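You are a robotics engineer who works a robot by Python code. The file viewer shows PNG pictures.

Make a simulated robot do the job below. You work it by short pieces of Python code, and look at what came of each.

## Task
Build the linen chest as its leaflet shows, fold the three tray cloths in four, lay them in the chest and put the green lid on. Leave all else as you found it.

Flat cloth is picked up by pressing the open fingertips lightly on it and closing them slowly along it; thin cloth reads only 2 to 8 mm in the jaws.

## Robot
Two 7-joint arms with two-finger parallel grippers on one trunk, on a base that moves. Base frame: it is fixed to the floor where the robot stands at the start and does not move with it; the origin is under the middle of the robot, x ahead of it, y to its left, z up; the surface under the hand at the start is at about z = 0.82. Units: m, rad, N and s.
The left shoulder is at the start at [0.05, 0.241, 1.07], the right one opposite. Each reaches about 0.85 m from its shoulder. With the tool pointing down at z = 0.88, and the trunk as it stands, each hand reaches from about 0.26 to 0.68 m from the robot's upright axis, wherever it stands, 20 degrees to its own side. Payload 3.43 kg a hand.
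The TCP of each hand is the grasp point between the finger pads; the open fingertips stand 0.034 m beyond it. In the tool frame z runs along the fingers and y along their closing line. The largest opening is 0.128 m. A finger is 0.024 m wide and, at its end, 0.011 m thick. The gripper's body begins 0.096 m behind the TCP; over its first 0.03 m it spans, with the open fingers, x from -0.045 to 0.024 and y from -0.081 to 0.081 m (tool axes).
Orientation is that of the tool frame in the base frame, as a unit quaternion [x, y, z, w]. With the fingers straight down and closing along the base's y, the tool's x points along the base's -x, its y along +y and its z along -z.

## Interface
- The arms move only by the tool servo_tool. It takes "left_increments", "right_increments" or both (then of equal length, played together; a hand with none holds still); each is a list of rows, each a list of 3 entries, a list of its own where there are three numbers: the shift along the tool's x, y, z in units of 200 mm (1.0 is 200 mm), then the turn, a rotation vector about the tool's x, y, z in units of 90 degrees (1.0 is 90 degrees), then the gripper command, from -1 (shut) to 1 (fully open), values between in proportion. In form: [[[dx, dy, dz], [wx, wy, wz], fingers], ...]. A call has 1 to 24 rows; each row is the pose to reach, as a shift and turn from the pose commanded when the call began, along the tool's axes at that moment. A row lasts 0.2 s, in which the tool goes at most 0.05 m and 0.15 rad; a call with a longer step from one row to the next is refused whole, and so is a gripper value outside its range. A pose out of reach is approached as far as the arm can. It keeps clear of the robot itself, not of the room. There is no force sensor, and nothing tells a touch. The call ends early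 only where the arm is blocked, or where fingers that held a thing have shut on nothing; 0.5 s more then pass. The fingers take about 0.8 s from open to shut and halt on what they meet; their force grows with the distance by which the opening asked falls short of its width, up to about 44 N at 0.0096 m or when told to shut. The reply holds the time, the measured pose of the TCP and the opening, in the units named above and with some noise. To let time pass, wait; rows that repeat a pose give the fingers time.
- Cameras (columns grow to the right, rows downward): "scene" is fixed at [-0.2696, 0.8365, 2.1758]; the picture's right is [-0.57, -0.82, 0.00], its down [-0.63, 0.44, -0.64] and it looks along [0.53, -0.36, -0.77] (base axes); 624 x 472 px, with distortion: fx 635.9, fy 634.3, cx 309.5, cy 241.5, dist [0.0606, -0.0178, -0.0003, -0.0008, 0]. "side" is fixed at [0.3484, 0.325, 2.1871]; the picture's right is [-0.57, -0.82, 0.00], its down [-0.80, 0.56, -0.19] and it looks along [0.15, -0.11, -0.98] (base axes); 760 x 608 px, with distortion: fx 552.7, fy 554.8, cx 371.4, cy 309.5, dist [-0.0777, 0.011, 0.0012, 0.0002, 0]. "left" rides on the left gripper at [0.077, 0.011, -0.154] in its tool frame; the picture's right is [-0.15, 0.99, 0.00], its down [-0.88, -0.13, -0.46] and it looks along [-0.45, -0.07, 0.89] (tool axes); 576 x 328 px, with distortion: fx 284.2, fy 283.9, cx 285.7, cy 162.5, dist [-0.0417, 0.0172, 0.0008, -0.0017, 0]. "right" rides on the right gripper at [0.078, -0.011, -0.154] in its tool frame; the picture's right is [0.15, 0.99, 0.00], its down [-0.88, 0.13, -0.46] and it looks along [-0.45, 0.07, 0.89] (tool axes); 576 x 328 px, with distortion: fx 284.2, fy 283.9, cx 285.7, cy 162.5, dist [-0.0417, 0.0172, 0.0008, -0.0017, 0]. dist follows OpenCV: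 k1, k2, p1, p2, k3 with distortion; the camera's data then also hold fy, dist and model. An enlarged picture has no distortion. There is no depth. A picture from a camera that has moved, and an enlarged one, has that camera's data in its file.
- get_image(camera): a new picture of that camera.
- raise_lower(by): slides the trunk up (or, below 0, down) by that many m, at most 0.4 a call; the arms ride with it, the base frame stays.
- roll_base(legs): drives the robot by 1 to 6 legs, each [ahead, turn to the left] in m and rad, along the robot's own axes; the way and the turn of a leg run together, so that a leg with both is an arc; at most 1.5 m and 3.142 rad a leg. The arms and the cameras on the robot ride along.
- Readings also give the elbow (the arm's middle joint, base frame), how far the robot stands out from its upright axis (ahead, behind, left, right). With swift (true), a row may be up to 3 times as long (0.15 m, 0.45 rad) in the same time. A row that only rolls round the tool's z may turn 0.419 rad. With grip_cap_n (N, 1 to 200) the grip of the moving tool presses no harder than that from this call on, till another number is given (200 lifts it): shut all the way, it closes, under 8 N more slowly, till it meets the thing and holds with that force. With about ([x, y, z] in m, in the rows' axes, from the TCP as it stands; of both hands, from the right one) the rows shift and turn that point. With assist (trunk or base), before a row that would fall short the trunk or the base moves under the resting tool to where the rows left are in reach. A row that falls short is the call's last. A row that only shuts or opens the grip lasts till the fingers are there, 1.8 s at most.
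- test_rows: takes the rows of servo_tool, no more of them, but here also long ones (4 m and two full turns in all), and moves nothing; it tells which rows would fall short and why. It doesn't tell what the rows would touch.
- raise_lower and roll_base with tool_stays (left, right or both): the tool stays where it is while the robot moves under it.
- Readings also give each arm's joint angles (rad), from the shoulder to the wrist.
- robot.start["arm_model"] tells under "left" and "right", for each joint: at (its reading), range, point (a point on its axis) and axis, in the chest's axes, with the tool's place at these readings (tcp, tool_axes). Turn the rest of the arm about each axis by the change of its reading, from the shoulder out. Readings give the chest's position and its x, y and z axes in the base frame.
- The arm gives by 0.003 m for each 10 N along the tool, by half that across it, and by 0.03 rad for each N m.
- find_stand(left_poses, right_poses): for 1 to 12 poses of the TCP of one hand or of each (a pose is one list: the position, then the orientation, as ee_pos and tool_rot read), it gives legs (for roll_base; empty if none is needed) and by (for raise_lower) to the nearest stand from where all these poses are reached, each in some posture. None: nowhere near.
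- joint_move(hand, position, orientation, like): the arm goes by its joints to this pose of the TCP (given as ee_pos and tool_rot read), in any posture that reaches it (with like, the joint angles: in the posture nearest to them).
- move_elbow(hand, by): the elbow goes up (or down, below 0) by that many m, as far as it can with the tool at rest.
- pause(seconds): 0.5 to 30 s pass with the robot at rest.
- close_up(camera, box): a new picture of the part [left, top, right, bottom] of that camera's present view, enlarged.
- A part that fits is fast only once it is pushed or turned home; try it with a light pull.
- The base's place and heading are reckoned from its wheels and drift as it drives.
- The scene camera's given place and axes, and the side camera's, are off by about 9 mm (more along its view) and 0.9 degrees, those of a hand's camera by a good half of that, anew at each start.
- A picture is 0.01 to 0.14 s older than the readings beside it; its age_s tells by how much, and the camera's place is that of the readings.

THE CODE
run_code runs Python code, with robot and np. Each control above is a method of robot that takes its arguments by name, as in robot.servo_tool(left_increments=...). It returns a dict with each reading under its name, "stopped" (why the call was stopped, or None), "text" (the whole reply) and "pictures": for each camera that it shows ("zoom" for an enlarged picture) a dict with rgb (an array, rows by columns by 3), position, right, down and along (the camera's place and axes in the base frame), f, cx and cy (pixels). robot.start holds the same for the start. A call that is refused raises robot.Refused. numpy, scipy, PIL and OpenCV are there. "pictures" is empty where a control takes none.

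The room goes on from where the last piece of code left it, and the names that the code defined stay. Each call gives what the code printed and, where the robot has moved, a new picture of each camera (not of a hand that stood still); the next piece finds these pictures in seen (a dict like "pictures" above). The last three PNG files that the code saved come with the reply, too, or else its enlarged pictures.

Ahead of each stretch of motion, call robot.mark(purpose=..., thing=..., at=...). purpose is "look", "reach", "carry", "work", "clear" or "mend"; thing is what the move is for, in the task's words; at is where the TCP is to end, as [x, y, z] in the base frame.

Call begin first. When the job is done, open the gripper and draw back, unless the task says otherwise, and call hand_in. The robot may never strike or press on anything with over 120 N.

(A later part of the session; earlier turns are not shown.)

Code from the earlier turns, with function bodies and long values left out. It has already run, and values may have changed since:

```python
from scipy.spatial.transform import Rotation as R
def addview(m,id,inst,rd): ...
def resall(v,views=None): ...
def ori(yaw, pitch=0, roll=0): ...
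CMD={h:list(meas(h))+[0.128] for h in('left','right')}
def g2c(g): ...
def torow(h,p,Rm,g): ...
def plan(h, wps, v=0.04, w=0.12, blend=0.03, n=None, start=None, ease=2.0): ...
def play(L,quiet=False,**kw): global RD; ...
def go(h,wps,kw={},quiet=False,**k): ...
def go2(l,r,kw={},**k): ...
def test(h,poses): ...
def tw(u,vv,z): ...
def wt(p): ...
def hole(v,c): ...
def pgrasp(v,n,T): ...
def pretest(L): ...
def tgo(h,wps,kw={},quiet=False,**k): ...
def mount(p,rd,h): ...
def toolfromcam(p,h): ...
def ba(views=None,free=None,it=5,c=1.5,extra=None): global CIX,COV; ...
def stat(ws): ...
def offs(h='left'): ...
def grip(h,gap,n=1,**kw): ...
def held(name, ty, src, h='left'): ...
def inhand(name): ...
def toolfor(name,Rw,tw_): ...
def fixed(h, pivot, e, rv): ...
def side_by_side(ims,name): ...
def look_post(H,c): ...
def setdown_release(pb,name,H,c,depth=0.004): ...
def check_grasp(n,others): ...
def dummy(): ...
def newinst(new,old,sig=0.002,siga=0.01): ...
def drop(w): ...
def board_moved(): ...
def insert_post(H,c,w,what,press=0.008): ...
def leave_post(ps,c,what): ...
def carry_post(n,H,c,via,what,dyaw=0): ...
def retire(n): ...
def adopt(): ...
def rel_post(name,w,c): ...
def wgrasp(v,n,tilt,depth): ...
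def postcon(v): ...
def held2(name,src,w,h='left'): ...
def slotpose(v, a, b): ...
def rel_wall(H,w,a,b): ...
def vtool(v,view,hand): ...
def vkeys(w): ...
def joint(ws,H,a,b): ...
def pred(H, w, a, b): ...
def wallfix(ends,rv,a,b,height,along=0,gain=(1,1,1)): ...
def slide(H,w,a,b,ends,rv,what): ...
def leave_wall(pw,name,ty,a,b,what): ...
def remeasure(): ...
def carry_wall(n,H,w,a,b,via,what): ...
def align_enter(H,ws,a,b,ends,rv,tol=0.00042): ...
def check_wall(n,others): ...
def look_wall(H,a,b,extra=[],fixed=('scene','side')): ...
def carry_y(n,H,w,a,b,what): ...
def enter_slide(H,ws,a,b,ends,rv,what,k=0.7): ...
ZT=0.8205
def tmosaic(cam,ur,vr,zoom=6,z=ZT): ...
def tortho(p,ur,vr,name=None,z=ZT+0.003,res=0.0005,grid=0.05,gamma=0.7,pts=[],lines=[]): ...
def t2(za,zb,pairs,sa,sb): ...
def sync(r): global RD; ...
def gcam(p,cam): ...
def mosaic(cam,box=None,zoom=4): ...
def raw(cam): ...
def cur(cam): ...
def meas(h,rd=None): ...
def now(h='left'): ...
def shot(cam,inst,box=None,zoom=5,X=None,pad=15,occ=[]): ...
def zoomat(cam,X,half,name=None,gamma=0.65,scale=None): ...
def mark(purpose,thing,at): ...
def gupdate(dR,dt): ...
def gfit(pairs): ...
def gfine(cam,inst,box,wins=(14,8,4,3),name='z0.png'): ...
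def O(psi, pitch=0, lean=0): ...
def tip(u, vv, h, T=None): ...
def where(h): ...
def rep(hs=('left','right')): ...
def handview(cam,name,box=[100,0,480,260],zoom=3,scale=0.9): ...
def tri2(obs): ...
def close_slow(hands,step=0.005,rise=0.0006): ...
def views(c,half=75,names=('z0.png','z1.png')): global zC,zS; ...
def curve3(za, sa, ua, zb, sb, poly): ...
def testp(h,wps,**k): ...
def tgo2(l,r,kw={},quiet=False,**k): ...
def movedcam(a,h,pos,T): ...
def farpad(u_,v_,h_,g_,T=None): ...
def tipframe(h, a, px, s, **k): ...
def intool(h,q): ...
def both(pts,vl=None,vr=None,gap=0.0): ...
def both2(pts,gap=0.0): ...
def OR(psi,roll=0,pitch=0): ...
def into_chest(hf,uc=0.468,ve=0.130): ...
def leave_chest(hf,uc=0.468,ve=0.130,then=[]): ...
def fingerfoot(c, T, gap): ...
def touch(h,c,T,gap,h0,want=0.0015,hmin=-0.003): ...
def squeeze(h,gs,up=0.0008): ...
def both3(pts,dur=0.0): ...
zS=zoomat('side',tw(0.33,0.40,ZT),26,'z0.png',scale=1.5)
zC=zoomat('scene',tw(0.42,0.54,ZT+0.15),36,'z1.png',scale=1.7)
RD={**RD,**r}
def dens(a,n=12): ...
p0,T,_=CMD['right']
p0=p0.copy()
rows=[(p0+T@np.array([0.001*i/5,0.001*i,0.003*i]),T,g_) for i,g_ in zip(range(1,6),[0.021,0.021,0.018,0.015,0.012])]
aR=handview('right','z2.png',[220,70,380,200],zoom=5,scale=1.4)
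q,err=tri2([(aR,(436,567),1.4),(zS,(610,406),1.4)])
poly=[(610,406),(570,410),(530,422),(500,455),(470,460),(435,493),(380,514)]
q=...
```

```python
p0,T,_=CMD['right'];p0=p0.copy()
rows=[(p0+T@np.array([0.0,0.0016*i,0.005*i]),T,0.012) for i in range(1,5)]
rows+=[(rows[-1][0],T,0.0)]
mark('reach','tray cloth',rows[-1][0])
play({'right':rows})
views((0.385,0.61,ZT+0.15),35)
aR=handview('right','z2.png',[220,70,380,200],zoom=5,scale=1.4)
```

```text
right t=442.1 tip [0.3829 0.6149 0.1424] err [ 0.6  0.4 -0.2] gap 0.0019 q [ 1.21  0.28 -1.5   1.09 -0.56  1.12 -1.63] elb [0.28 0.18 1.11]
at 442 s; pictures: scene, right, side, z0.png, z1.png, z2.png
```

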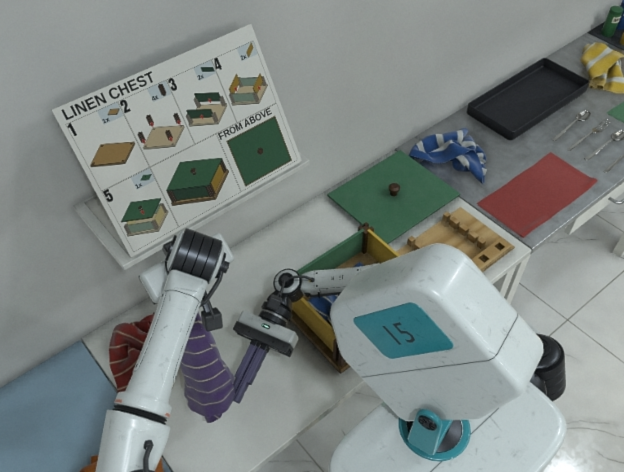

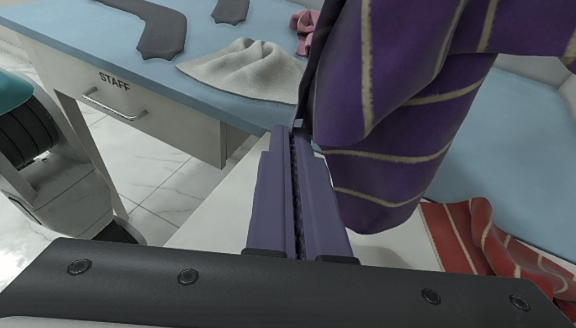

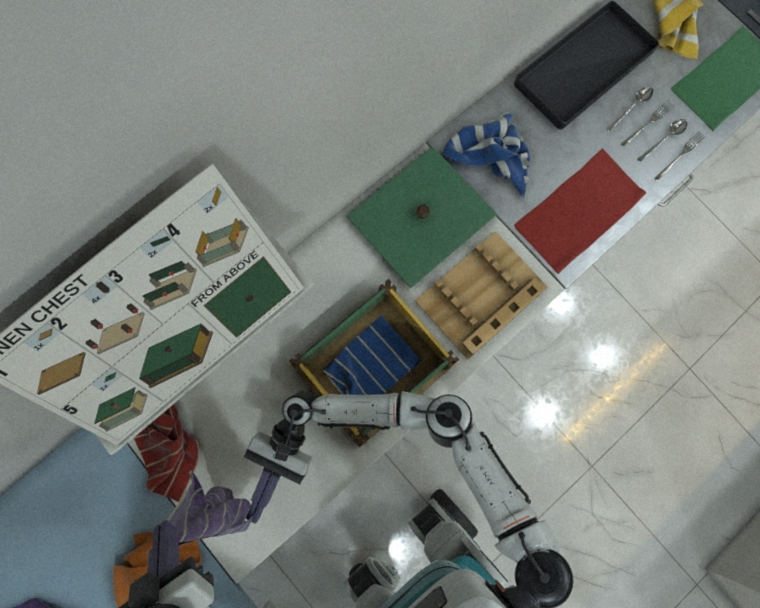

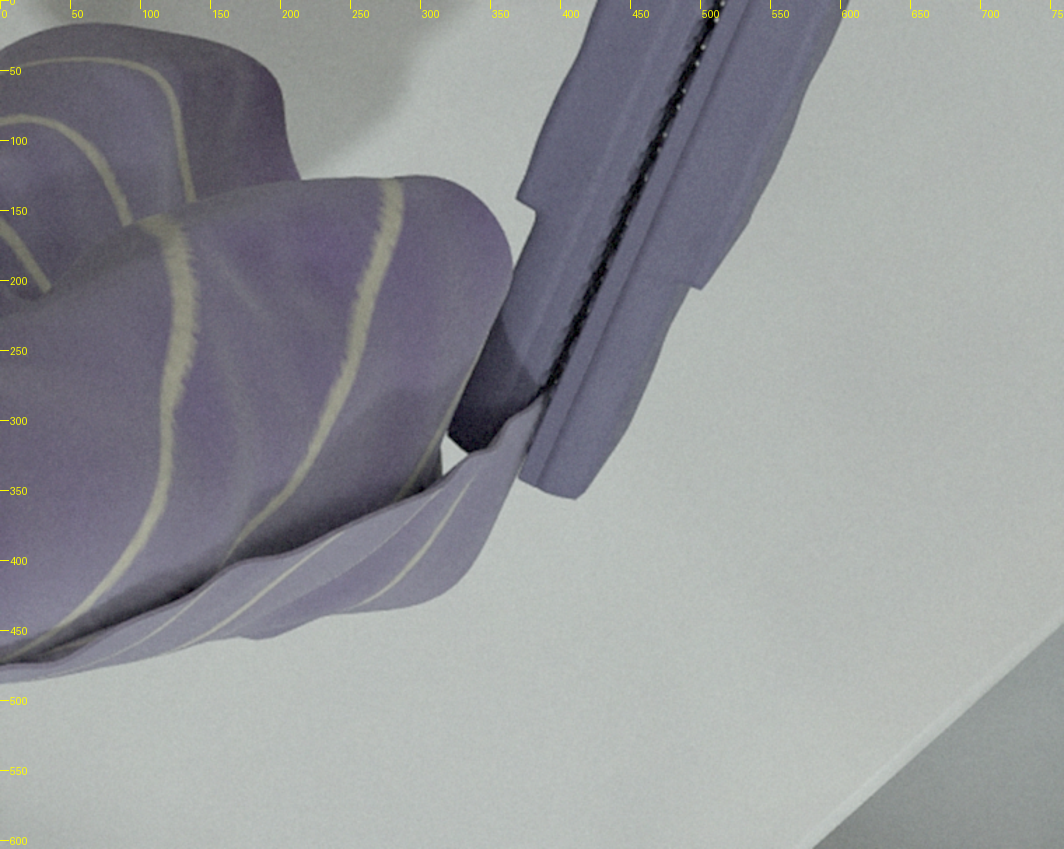

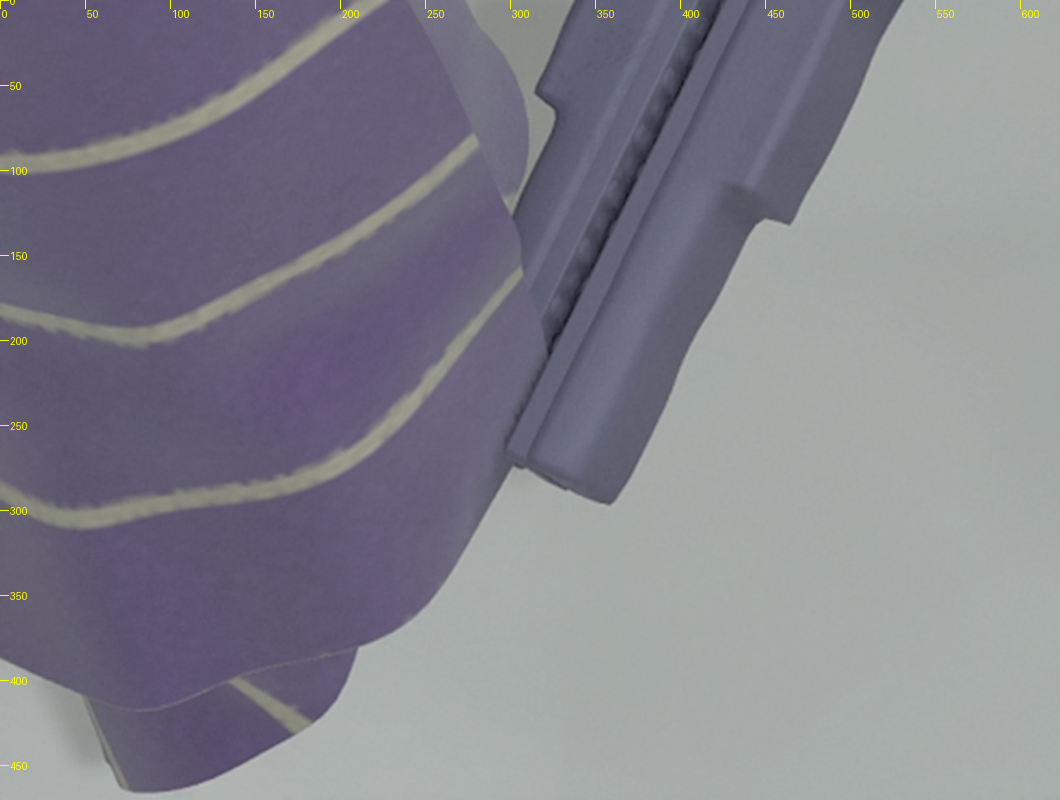

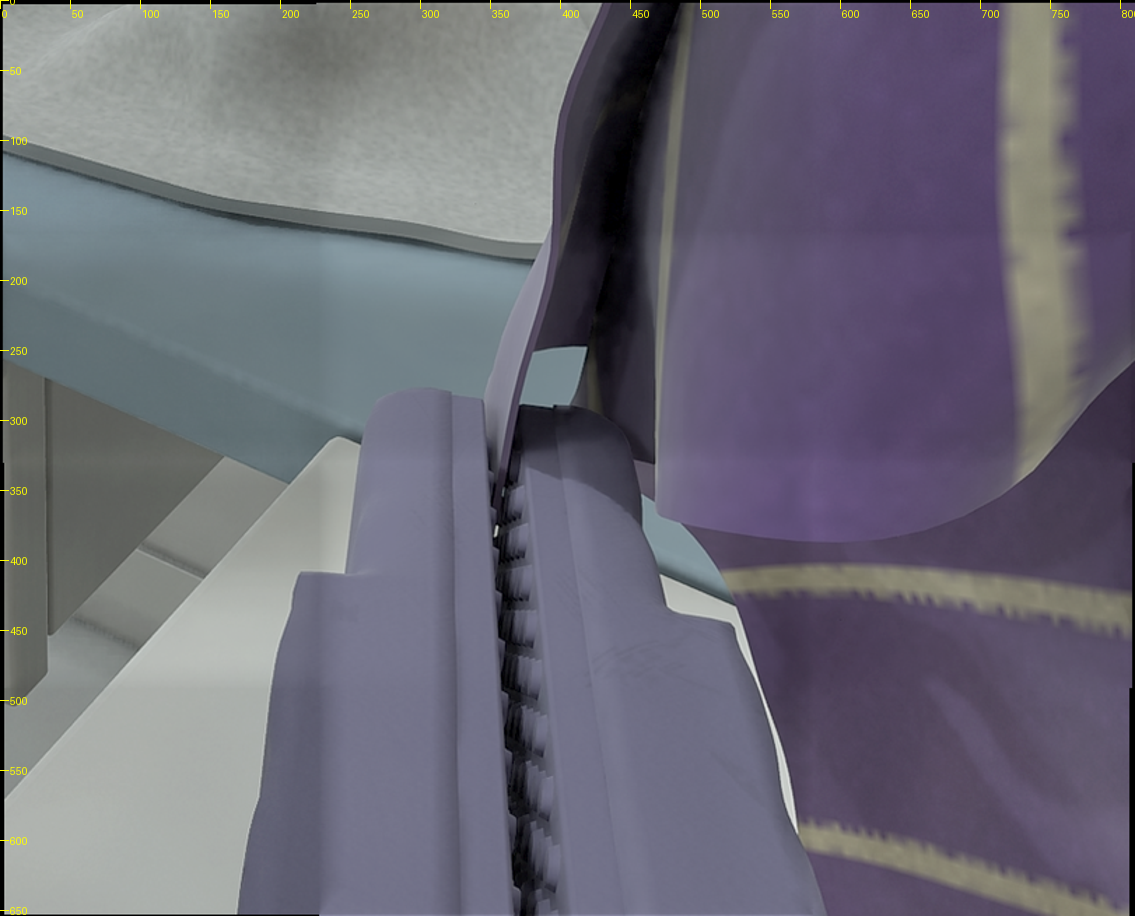

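```python
def wp(u,v,h,psi,pi,ln,g=0.0,f=1.):
    T=O(psi,pi,ln);return (tip(u,v,h,T),T,g,f)
lw=[wp(0.44,0.66,0.48,22,28,2),wp(0.39,0.72,0.42,60,16,5),wp(0.35,0.747,0.35,90,4,8)]
rw=[wp(0.38,0.53,0.205,-73,-56,2),wp(0.36,0.45,0.29,-82,-26,5),wp(0.35,0.390,0.35,-90,4,8)]
L_={'left':plan('left',lw,v=0.03),'right':plan('right',rw,v=0.03)}
n=max(len(L_['left']),len(L_['right']))
a=plan('left',lw,v=0.03,n=n);b=plan('right',rw,v=0.03,n=n)
print(n,[round(float(np.linalg.norm((x[0]+0.034*x[1][:,2])-(y[0]+0.034*y[1][:,2]))),3) for x,y in zip(a,b)])
mark('work','tray cloth',rw[-1][0])
tgo2(lw,rw,v=0.03)
views((0.36,0.57,ZT+0.26),125)
```

```text
16 [0.354, 0.34, 0.326, 0.315, 0.305, 0.297, 0.29, 0.289, 0.291, 0.297, 0.305, 0.313, 0.323, 0.336, 0.35, 0.357]
left t=445.7 tip [0.3523 0.7414 0.3428] err [ 2.  -4.4 -7.2] gap 0.0017 q [ 2.57  0.87 -2.1   1.89 -1.05  1.6  -0.7 ] elb [0.11 0.95 1.39]
right t=445.7 tip [0.3497 0.3898 0.3499] err [-0.4 -0.1 -0.1] gap 0.0019 q [ 2.4   0.43 -1.84  1.74 -0.98  1.58 -0.36] elb [0.19 0.13 1.42]
at 447 s; pictures: scene, right, left, side, z0.png, z1.png
```

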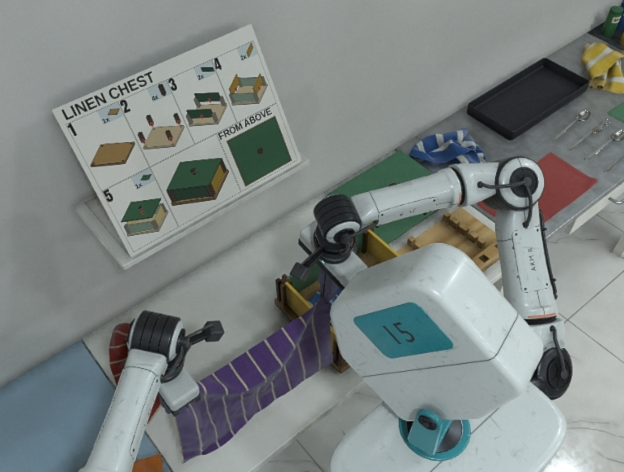

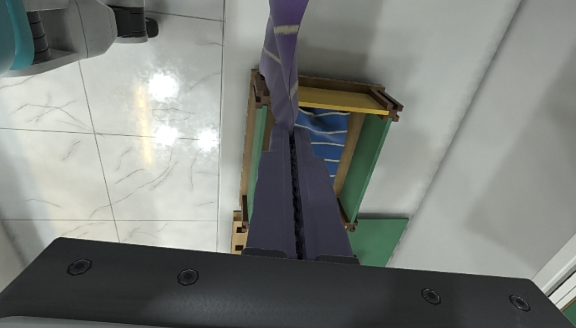

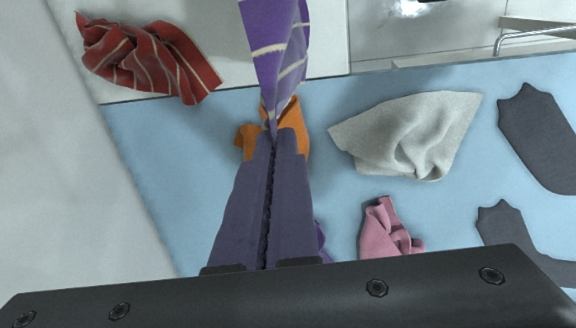

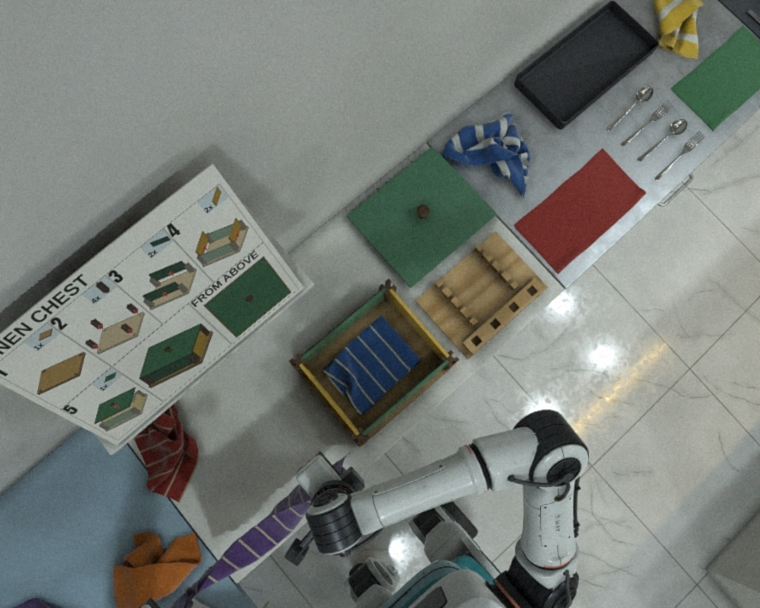

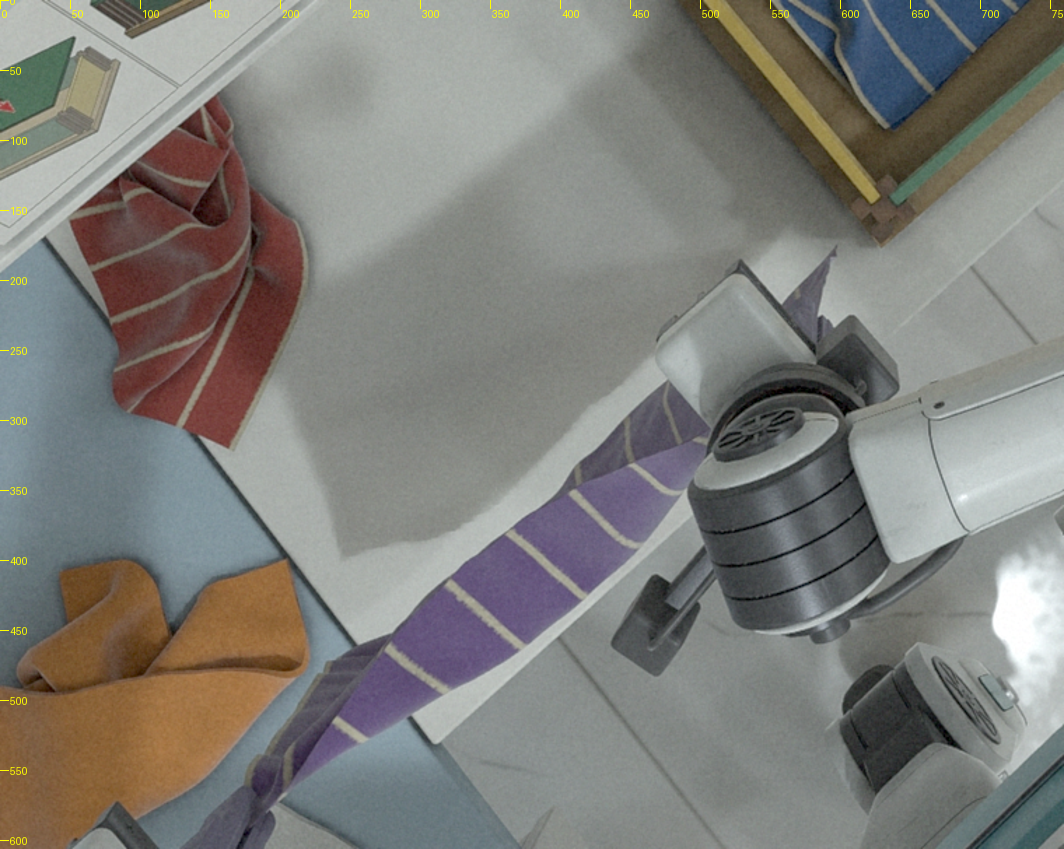

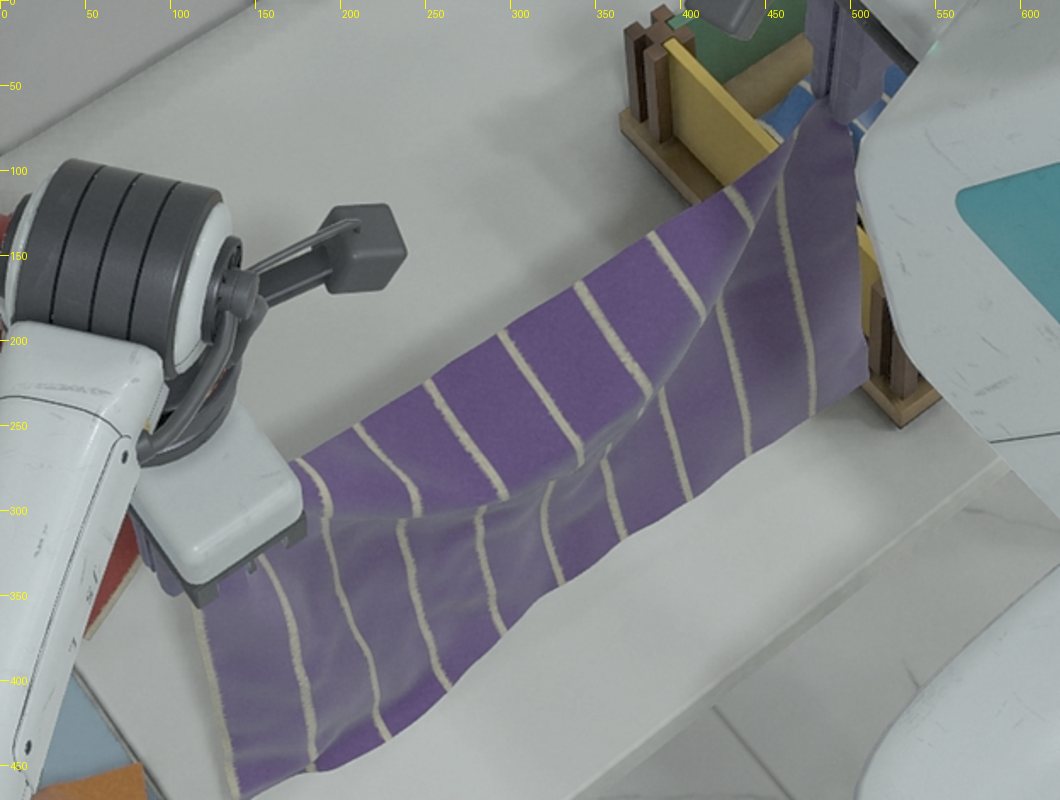

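```python
print(RD['text'][-1500:])
print(offs('left'),offs('right'))
for j in robot.start['arm_model']['left']['joints'] if 'joints' in robot.start['arm_model']['left'] else []:
    print(j['range'])
```

```text
t: 445.7
left_ee_pos: [0.2934, 0.762, 1.1969]
left_tool_rot: [0.736, -0.673, 0.038, -0.065]
left_finger_gap: 0.0017
left_joint angles: [2.571, 0.867, -2.101, 1.888, -1.052, 1.597, -0.703]
left_elbow: [0.038, 0.951, 1.389]
right_ee_pos: [0.3214, 0.4151, 1.204]
right_tool_rot: [0.673, 0.735, 0.029, 0.075]
right_finger_gap: 0.0019
right_joint angles: [2.398, 0.426, -1.845, 1.742, -0.984, 1.581, -0.358]
right_elbow: [0.192, 0.144, 1.425]
left joints allow a turn about the tool's z of: [2.269, -3.84]
right joints allow a turn about the tool's z of: [3.84, -2.793]
trunk travel left (down, up): [-0.386, 0.015]
robot x, y, heading: [-0.0895, 0.4693, 0.098]
stands out: [0.46, 0.28, 0.54, 0.42]
chest position: [-0.0905, 0.4697, 1.2149]
chest axes: [[0.9955, 0.0951, 0.0], [-0.0951, 0.9955, 0.0001], [0.0, -0.0001, 1.0]]
(array([ 0.0022, -0.0029, -0.0073]), array([[ 0.9998,  0.0092, -0.0177],
       [-0.0085,  0.9992,  0.0397],
       [ 0.0181, -0.0396,  0.9991]])) (array([ 0.0007, -0.0011, -0.0001]), array([[ 1.    , -0.0064, -0.0063],
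       [ 0.0064,  1.    ,  0.0015],
       [ 0.0062, -0.0015,  1.    ]]))
at 448 s; pictures: none, as the robot has not moved
```

```python
PL,PR,VL,VR=-3,-3,0.750,0.385
lw,rw=both3([(0.33,0.345,3,0),(0.245,0.32,-15,0),(0.245,0.13,-15,0)])
a=plan('left',lw,v=0.03);b=plan('right',rw,v=0.03,n=len(a))
r=robot.test_rows(left_increments=[torow('left',*q) for q in a[:24]],right_increments=[torow('right',*q) for q in b[:24]]);print(r['text'])
r=robot.test_rows(left_increments=[[[0,0,0],[0,0,0],-1]]);print(r['text'])
```

```text
every row is in reach
every row is in reach
at 448 s; pictures: scene, side
```

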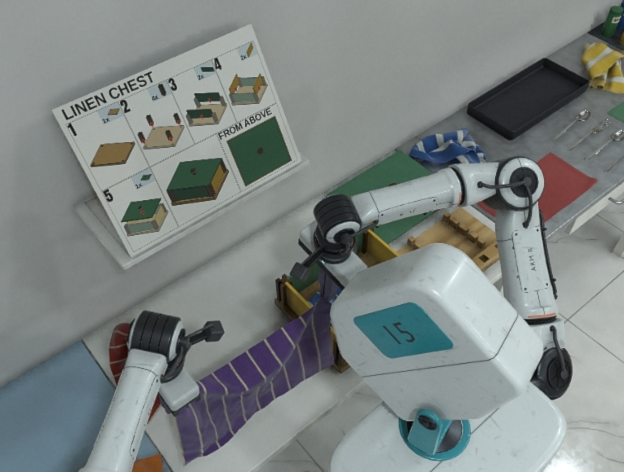

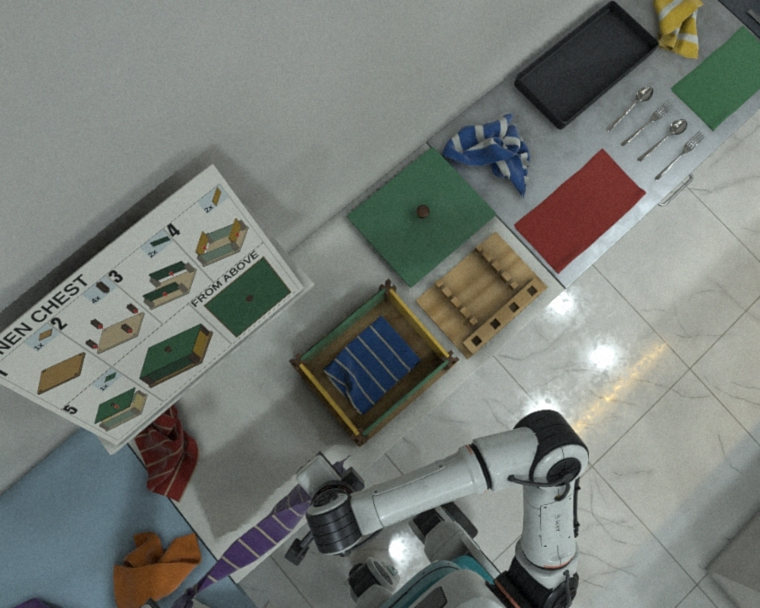

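```python
r=robot.get_image(camera='left');print(r['text'][:700])
```

```text
taken
at 448 s; pictures: none, as the robot has not moved
```

```python
PL,PR,VL,VR=0,0,0.749,0.386
lw,rw=both3([(0.245,0.32,-15,0)])
mark('work','tray cloth',rw[-1][0])
tgo2(lw,rw,v=0.03)
print(offs('left'))
views((0.26,0.57,ZT+0.24),125)
```

```text
left t=449.7 tip [0.2477 0.7435 0.3119] err [ 2.2 -4.3 -8. ] gap 0.0017 q [ 2.52  0.96 -2.13  1.96 -0.8   1.76 -0.7 ] elb [0.11 0.97 1.36]
right t=449.7 tip [0.245  0.386  0.3196] err [-0.1  0.  -0.3] gap 0.0019 q [ 2.31  0.52 -1.83  1.85 -0.68  1.62 -0.33] elb [0.2  0.11 1.4 ]
(array([ 0.003 , -0.0033, -0.0082]), array([[ 0.9998,  0.0094, -0.0171],
       [-0.0088,  0.9993,  0.0368],
       [ 0.0174, -0.0366,  0.9992]]))
at 451 s; pictures: scene, right, left, side, z0.png, z1.png
```

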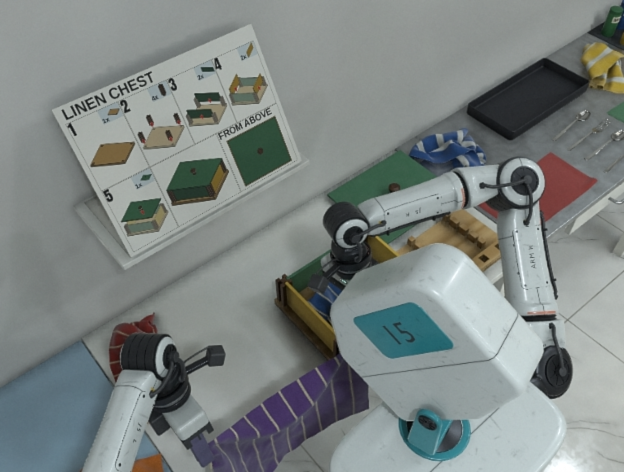

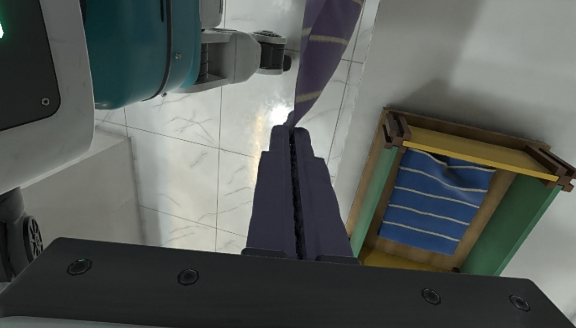

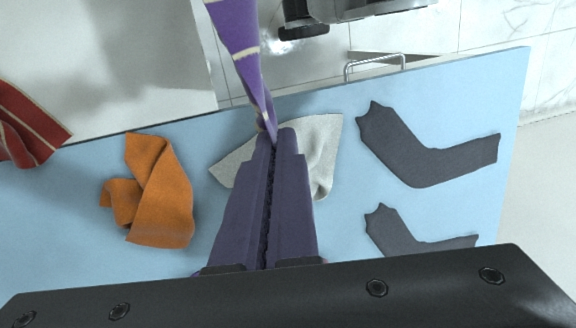

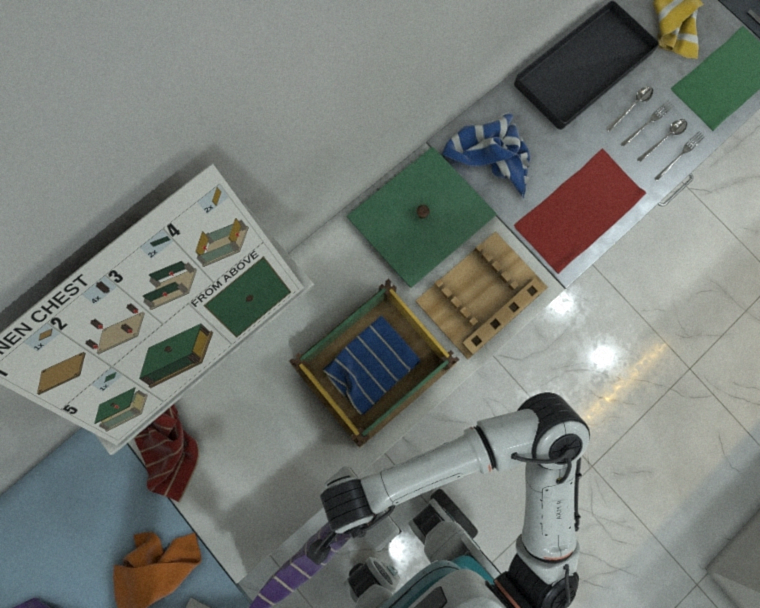

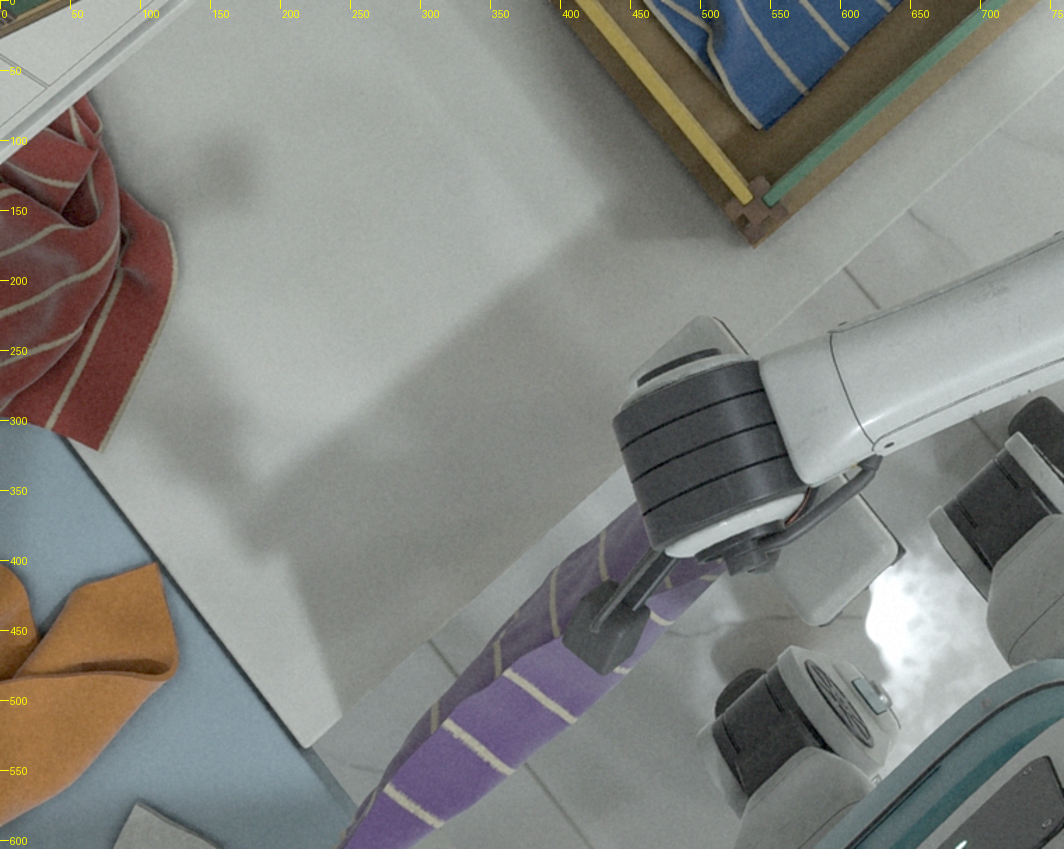

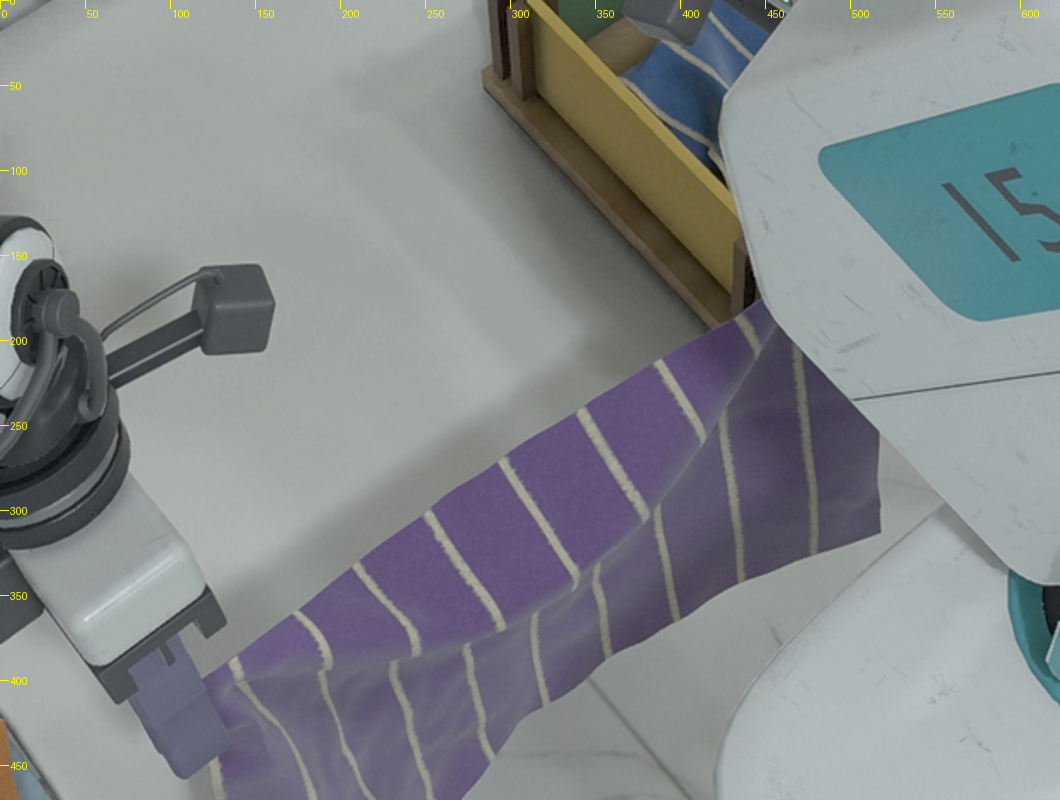

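```python
p1,T1=meas('left');p2,T2=now('left')
print(p1-p2)
CMD['left'][0]=(p1+p2)/2;CMD['left'][1]=R.from_matrix([T1,T2]).mean().as_matrix()
PL,PR,VL,VR=0,0,0.752,0.383
lw,rw=both3([(0.245,0.13,-15,0),(0.32,0.075,-20,0.5),(0.47,0.045,-15,1),(0.52,0.055,-3,1),(0.57,0.072,10,1)],-0.008)
mark('work','tray cloth',rw[-1][0])
tgo2(lw,rw,v=0.03)
zm=tmosaic('side',(0.27,0.62),(0.32,0.82));tortho(zm,(0.27,0.62),(0.32,0.82),'z0.png',z=ZT+0.002)
zC=zoomat('scene',tw(0.45,0.57,ZT+0.02),110,'z1.png',scale=1.7)
```

```text
[-0.0008 -0.0009  0.0001]
left t=456.2 tip [0.5692 0.7514 0.0716] err [-0.7 -0.5 -0.4] gap 0.0017 q [ 1.71  0.54 -2.06  1.11 -1.35  1.11 -1.05] elb [0.26 0.87 1.24]
right t=456.2 tip [0.579  0.3839 0.0735] err [0.8 0.9 1.4] gap 0.0019 q [ 1.72  0.15 -2.14  0.95 -1.24  1.09 -0.84] elb [0.3  0.22 1.25]
at 456 s; pictures: scene, right, left, side, z0.png, z1.png
```

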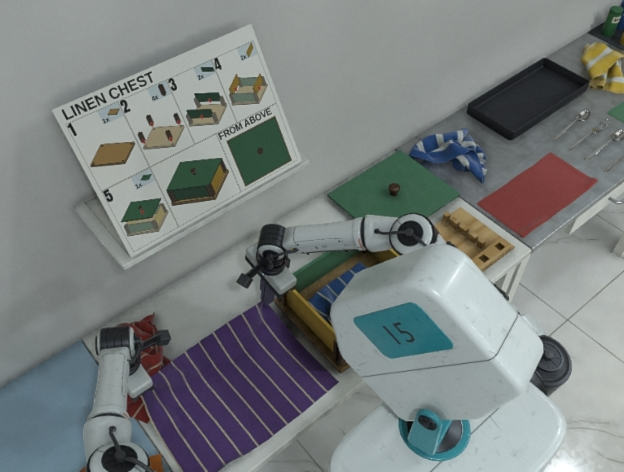

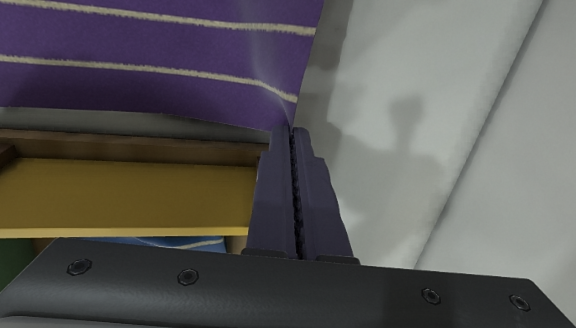

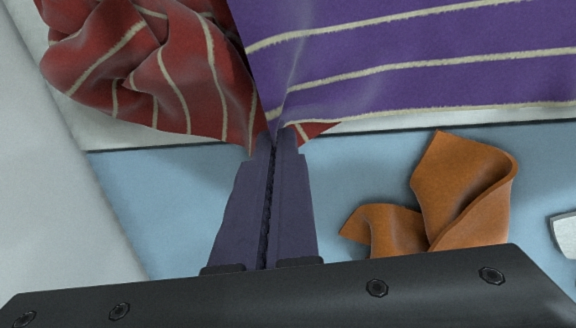

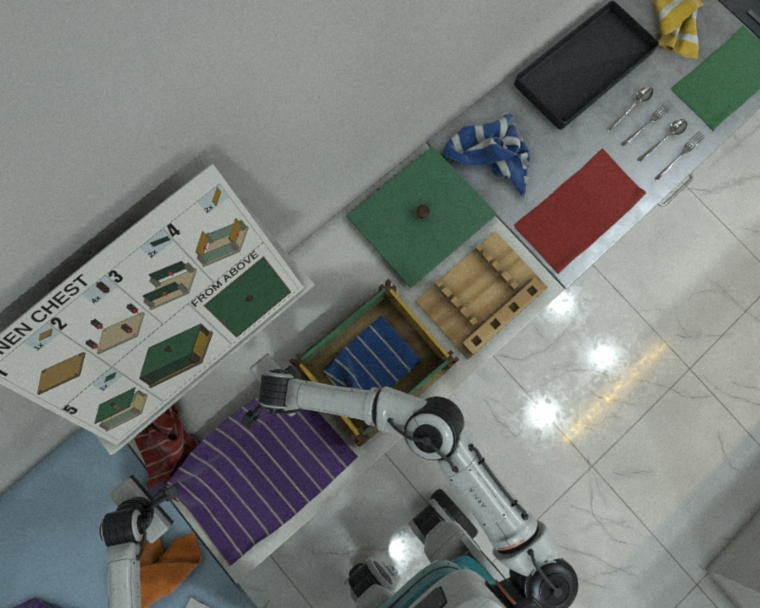

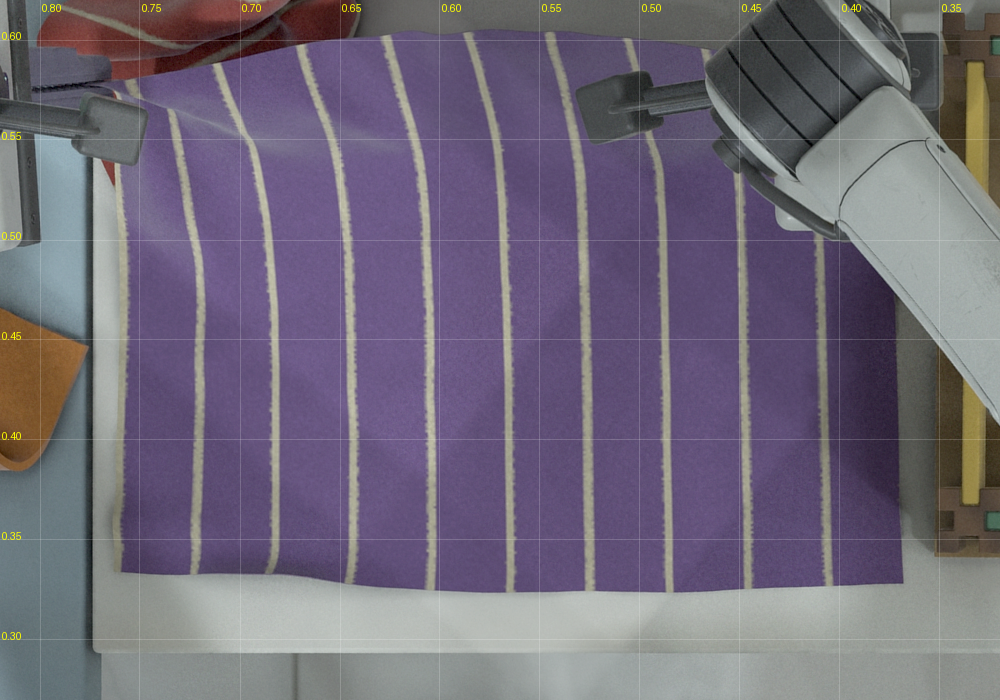

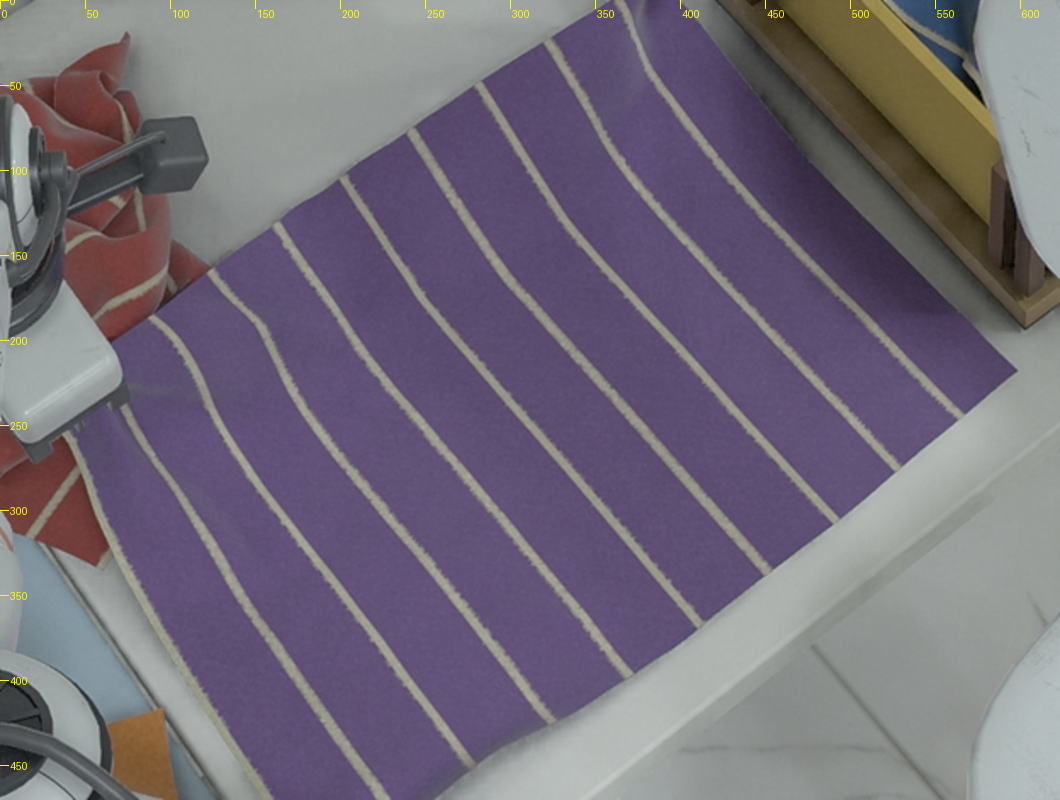

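```python
vl,vr=0.750,0.379
lw,rw=both2([((0.495,0.751),(0.492,0.381),0.10,16),((0.415,vl),(0.403,vr),0.065,26),((0.353,vl),(0.337,vr),0.017,32,0.6)])
mark('work','tray cloth',rw[-1][0])
tgo2(lw,rw,v=0.03)
zm=tmosaic('side',(0.27,0.62),(0.32,0.82));tortho(zm,(0.27,0.62),(0.32,0.82),'z0.png',z=ZT+0.004)
zC=zoomat('scene',tw(0.40,0.57,ZT+0.02),110,'z1.png',scale=1.7)
```

```text
left t=459.4 tip [0.3519 0.7498 0.0163] err [-1.  -0.2 -0.6] gap 0.0017 q [ 1.49  1.18 -2.13  2.37 -2.68  1.08 -0.01] elb [0.12 1.01 1.19]
right t=459.4 tip [0.3384 0.3792 0.0175] err [1.3 0.1 0.5] gap 0.0019 q [ 1.68  0.37 -2.29  2.3  -2.5   1.31  0.66] elb [0.29 0.15 1.23]
at 459 s; pictures: scene, right, left, side, z0.png, z1.png
```

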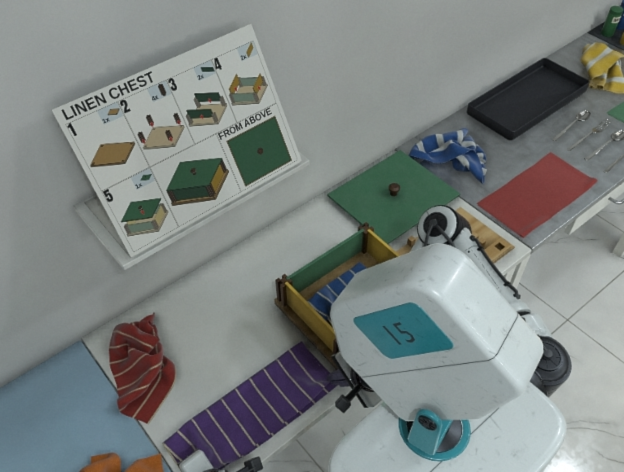

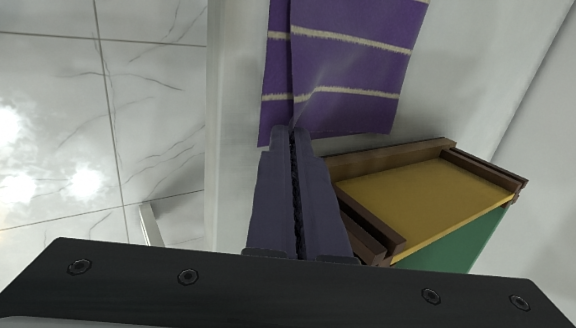

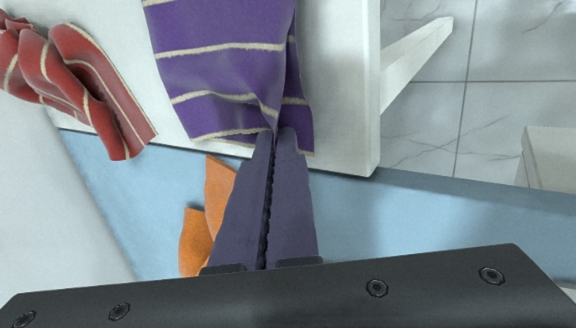

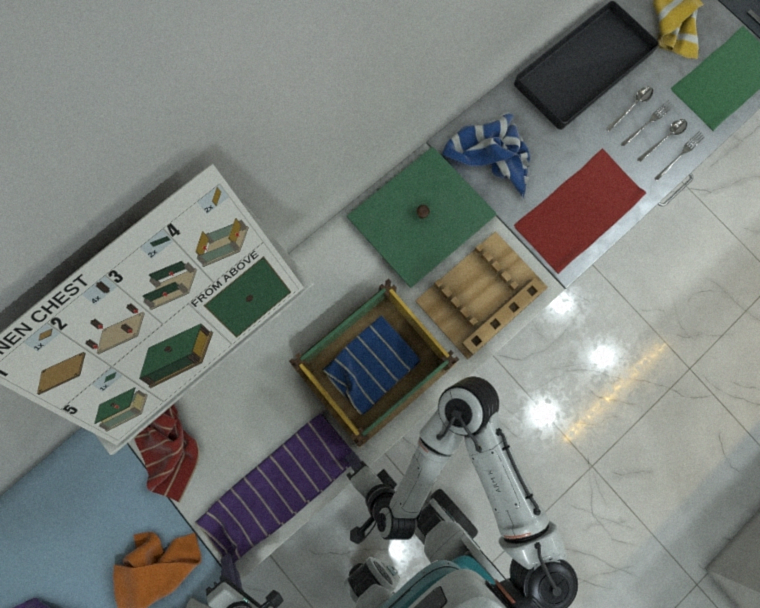

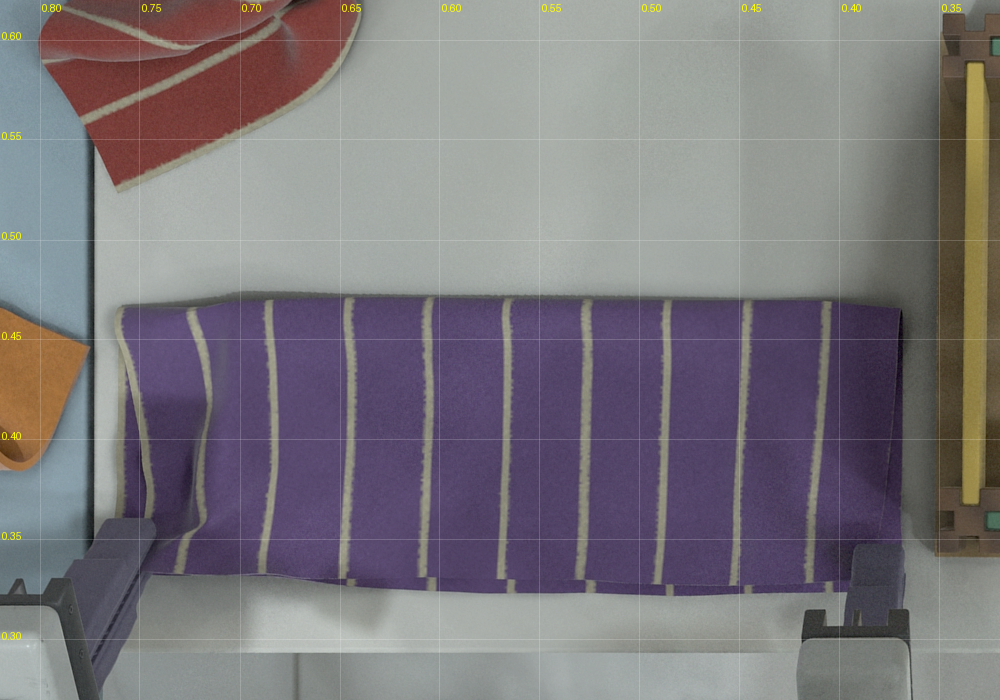

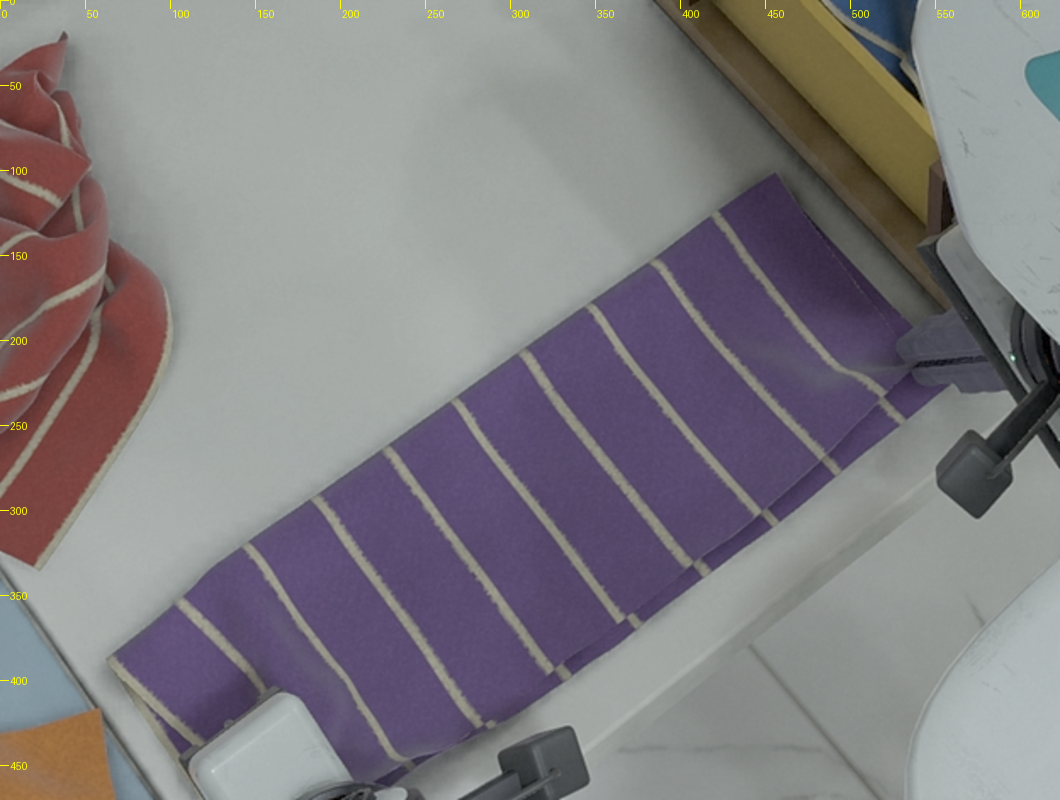

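```python
mark('clear','tray cloth',tip(0.30,vr,0.12))
play({h:[(CMD[h][0]+[0,0,0.005],CMD[h][1],0.024)]*2 for h in('left','right')},quiet=True)
lw,rw=both2([((0.318,vl),(0.308,vr),0.04,24,0.6,0.024),((0.30,vl),(0.30,vr+0.01),0.12,12,1,0.03)])
lw.append(wp(0.32,0.80,0.2,90,0,5,0.04));rw.append(wp(0.36,0.50,0.11,-25,0,2,0.07))
tgo2(lw,rw,v=0.035)
zm=tmosaic('side',(0.27,0.62),(0.32,0.82));tortho(zm,(0.27,0.62),(0.32,0.82),'z0.png',z=ZT+0.004)
zC=zoomat('scene',tw(0.40,0.57,ZT+0.02),110,'z1.png',scale=1.7)
```

```text
left t=464.1 tip [0.3191 0.7998 0.1996] err [-0.8 -0.2 -0.4] gap 0.0398 q [ 2.04  1.26 -1.83  2.15 -1.42  1.6  -0.71] elb [0.09 1.02 1.26]
right t=464.1 tip [0.3607 0.5005 0.1098] err [ 0.7  0.6 -0.2] gap 0.0709 q [ 1.81  0.15 -1.88  1.65 -1.38  1.28 -1.26] elb [0.29 0.22 1.28]
at 464 s; pictures: scene, right, left, side, z0.png, z1.png
```

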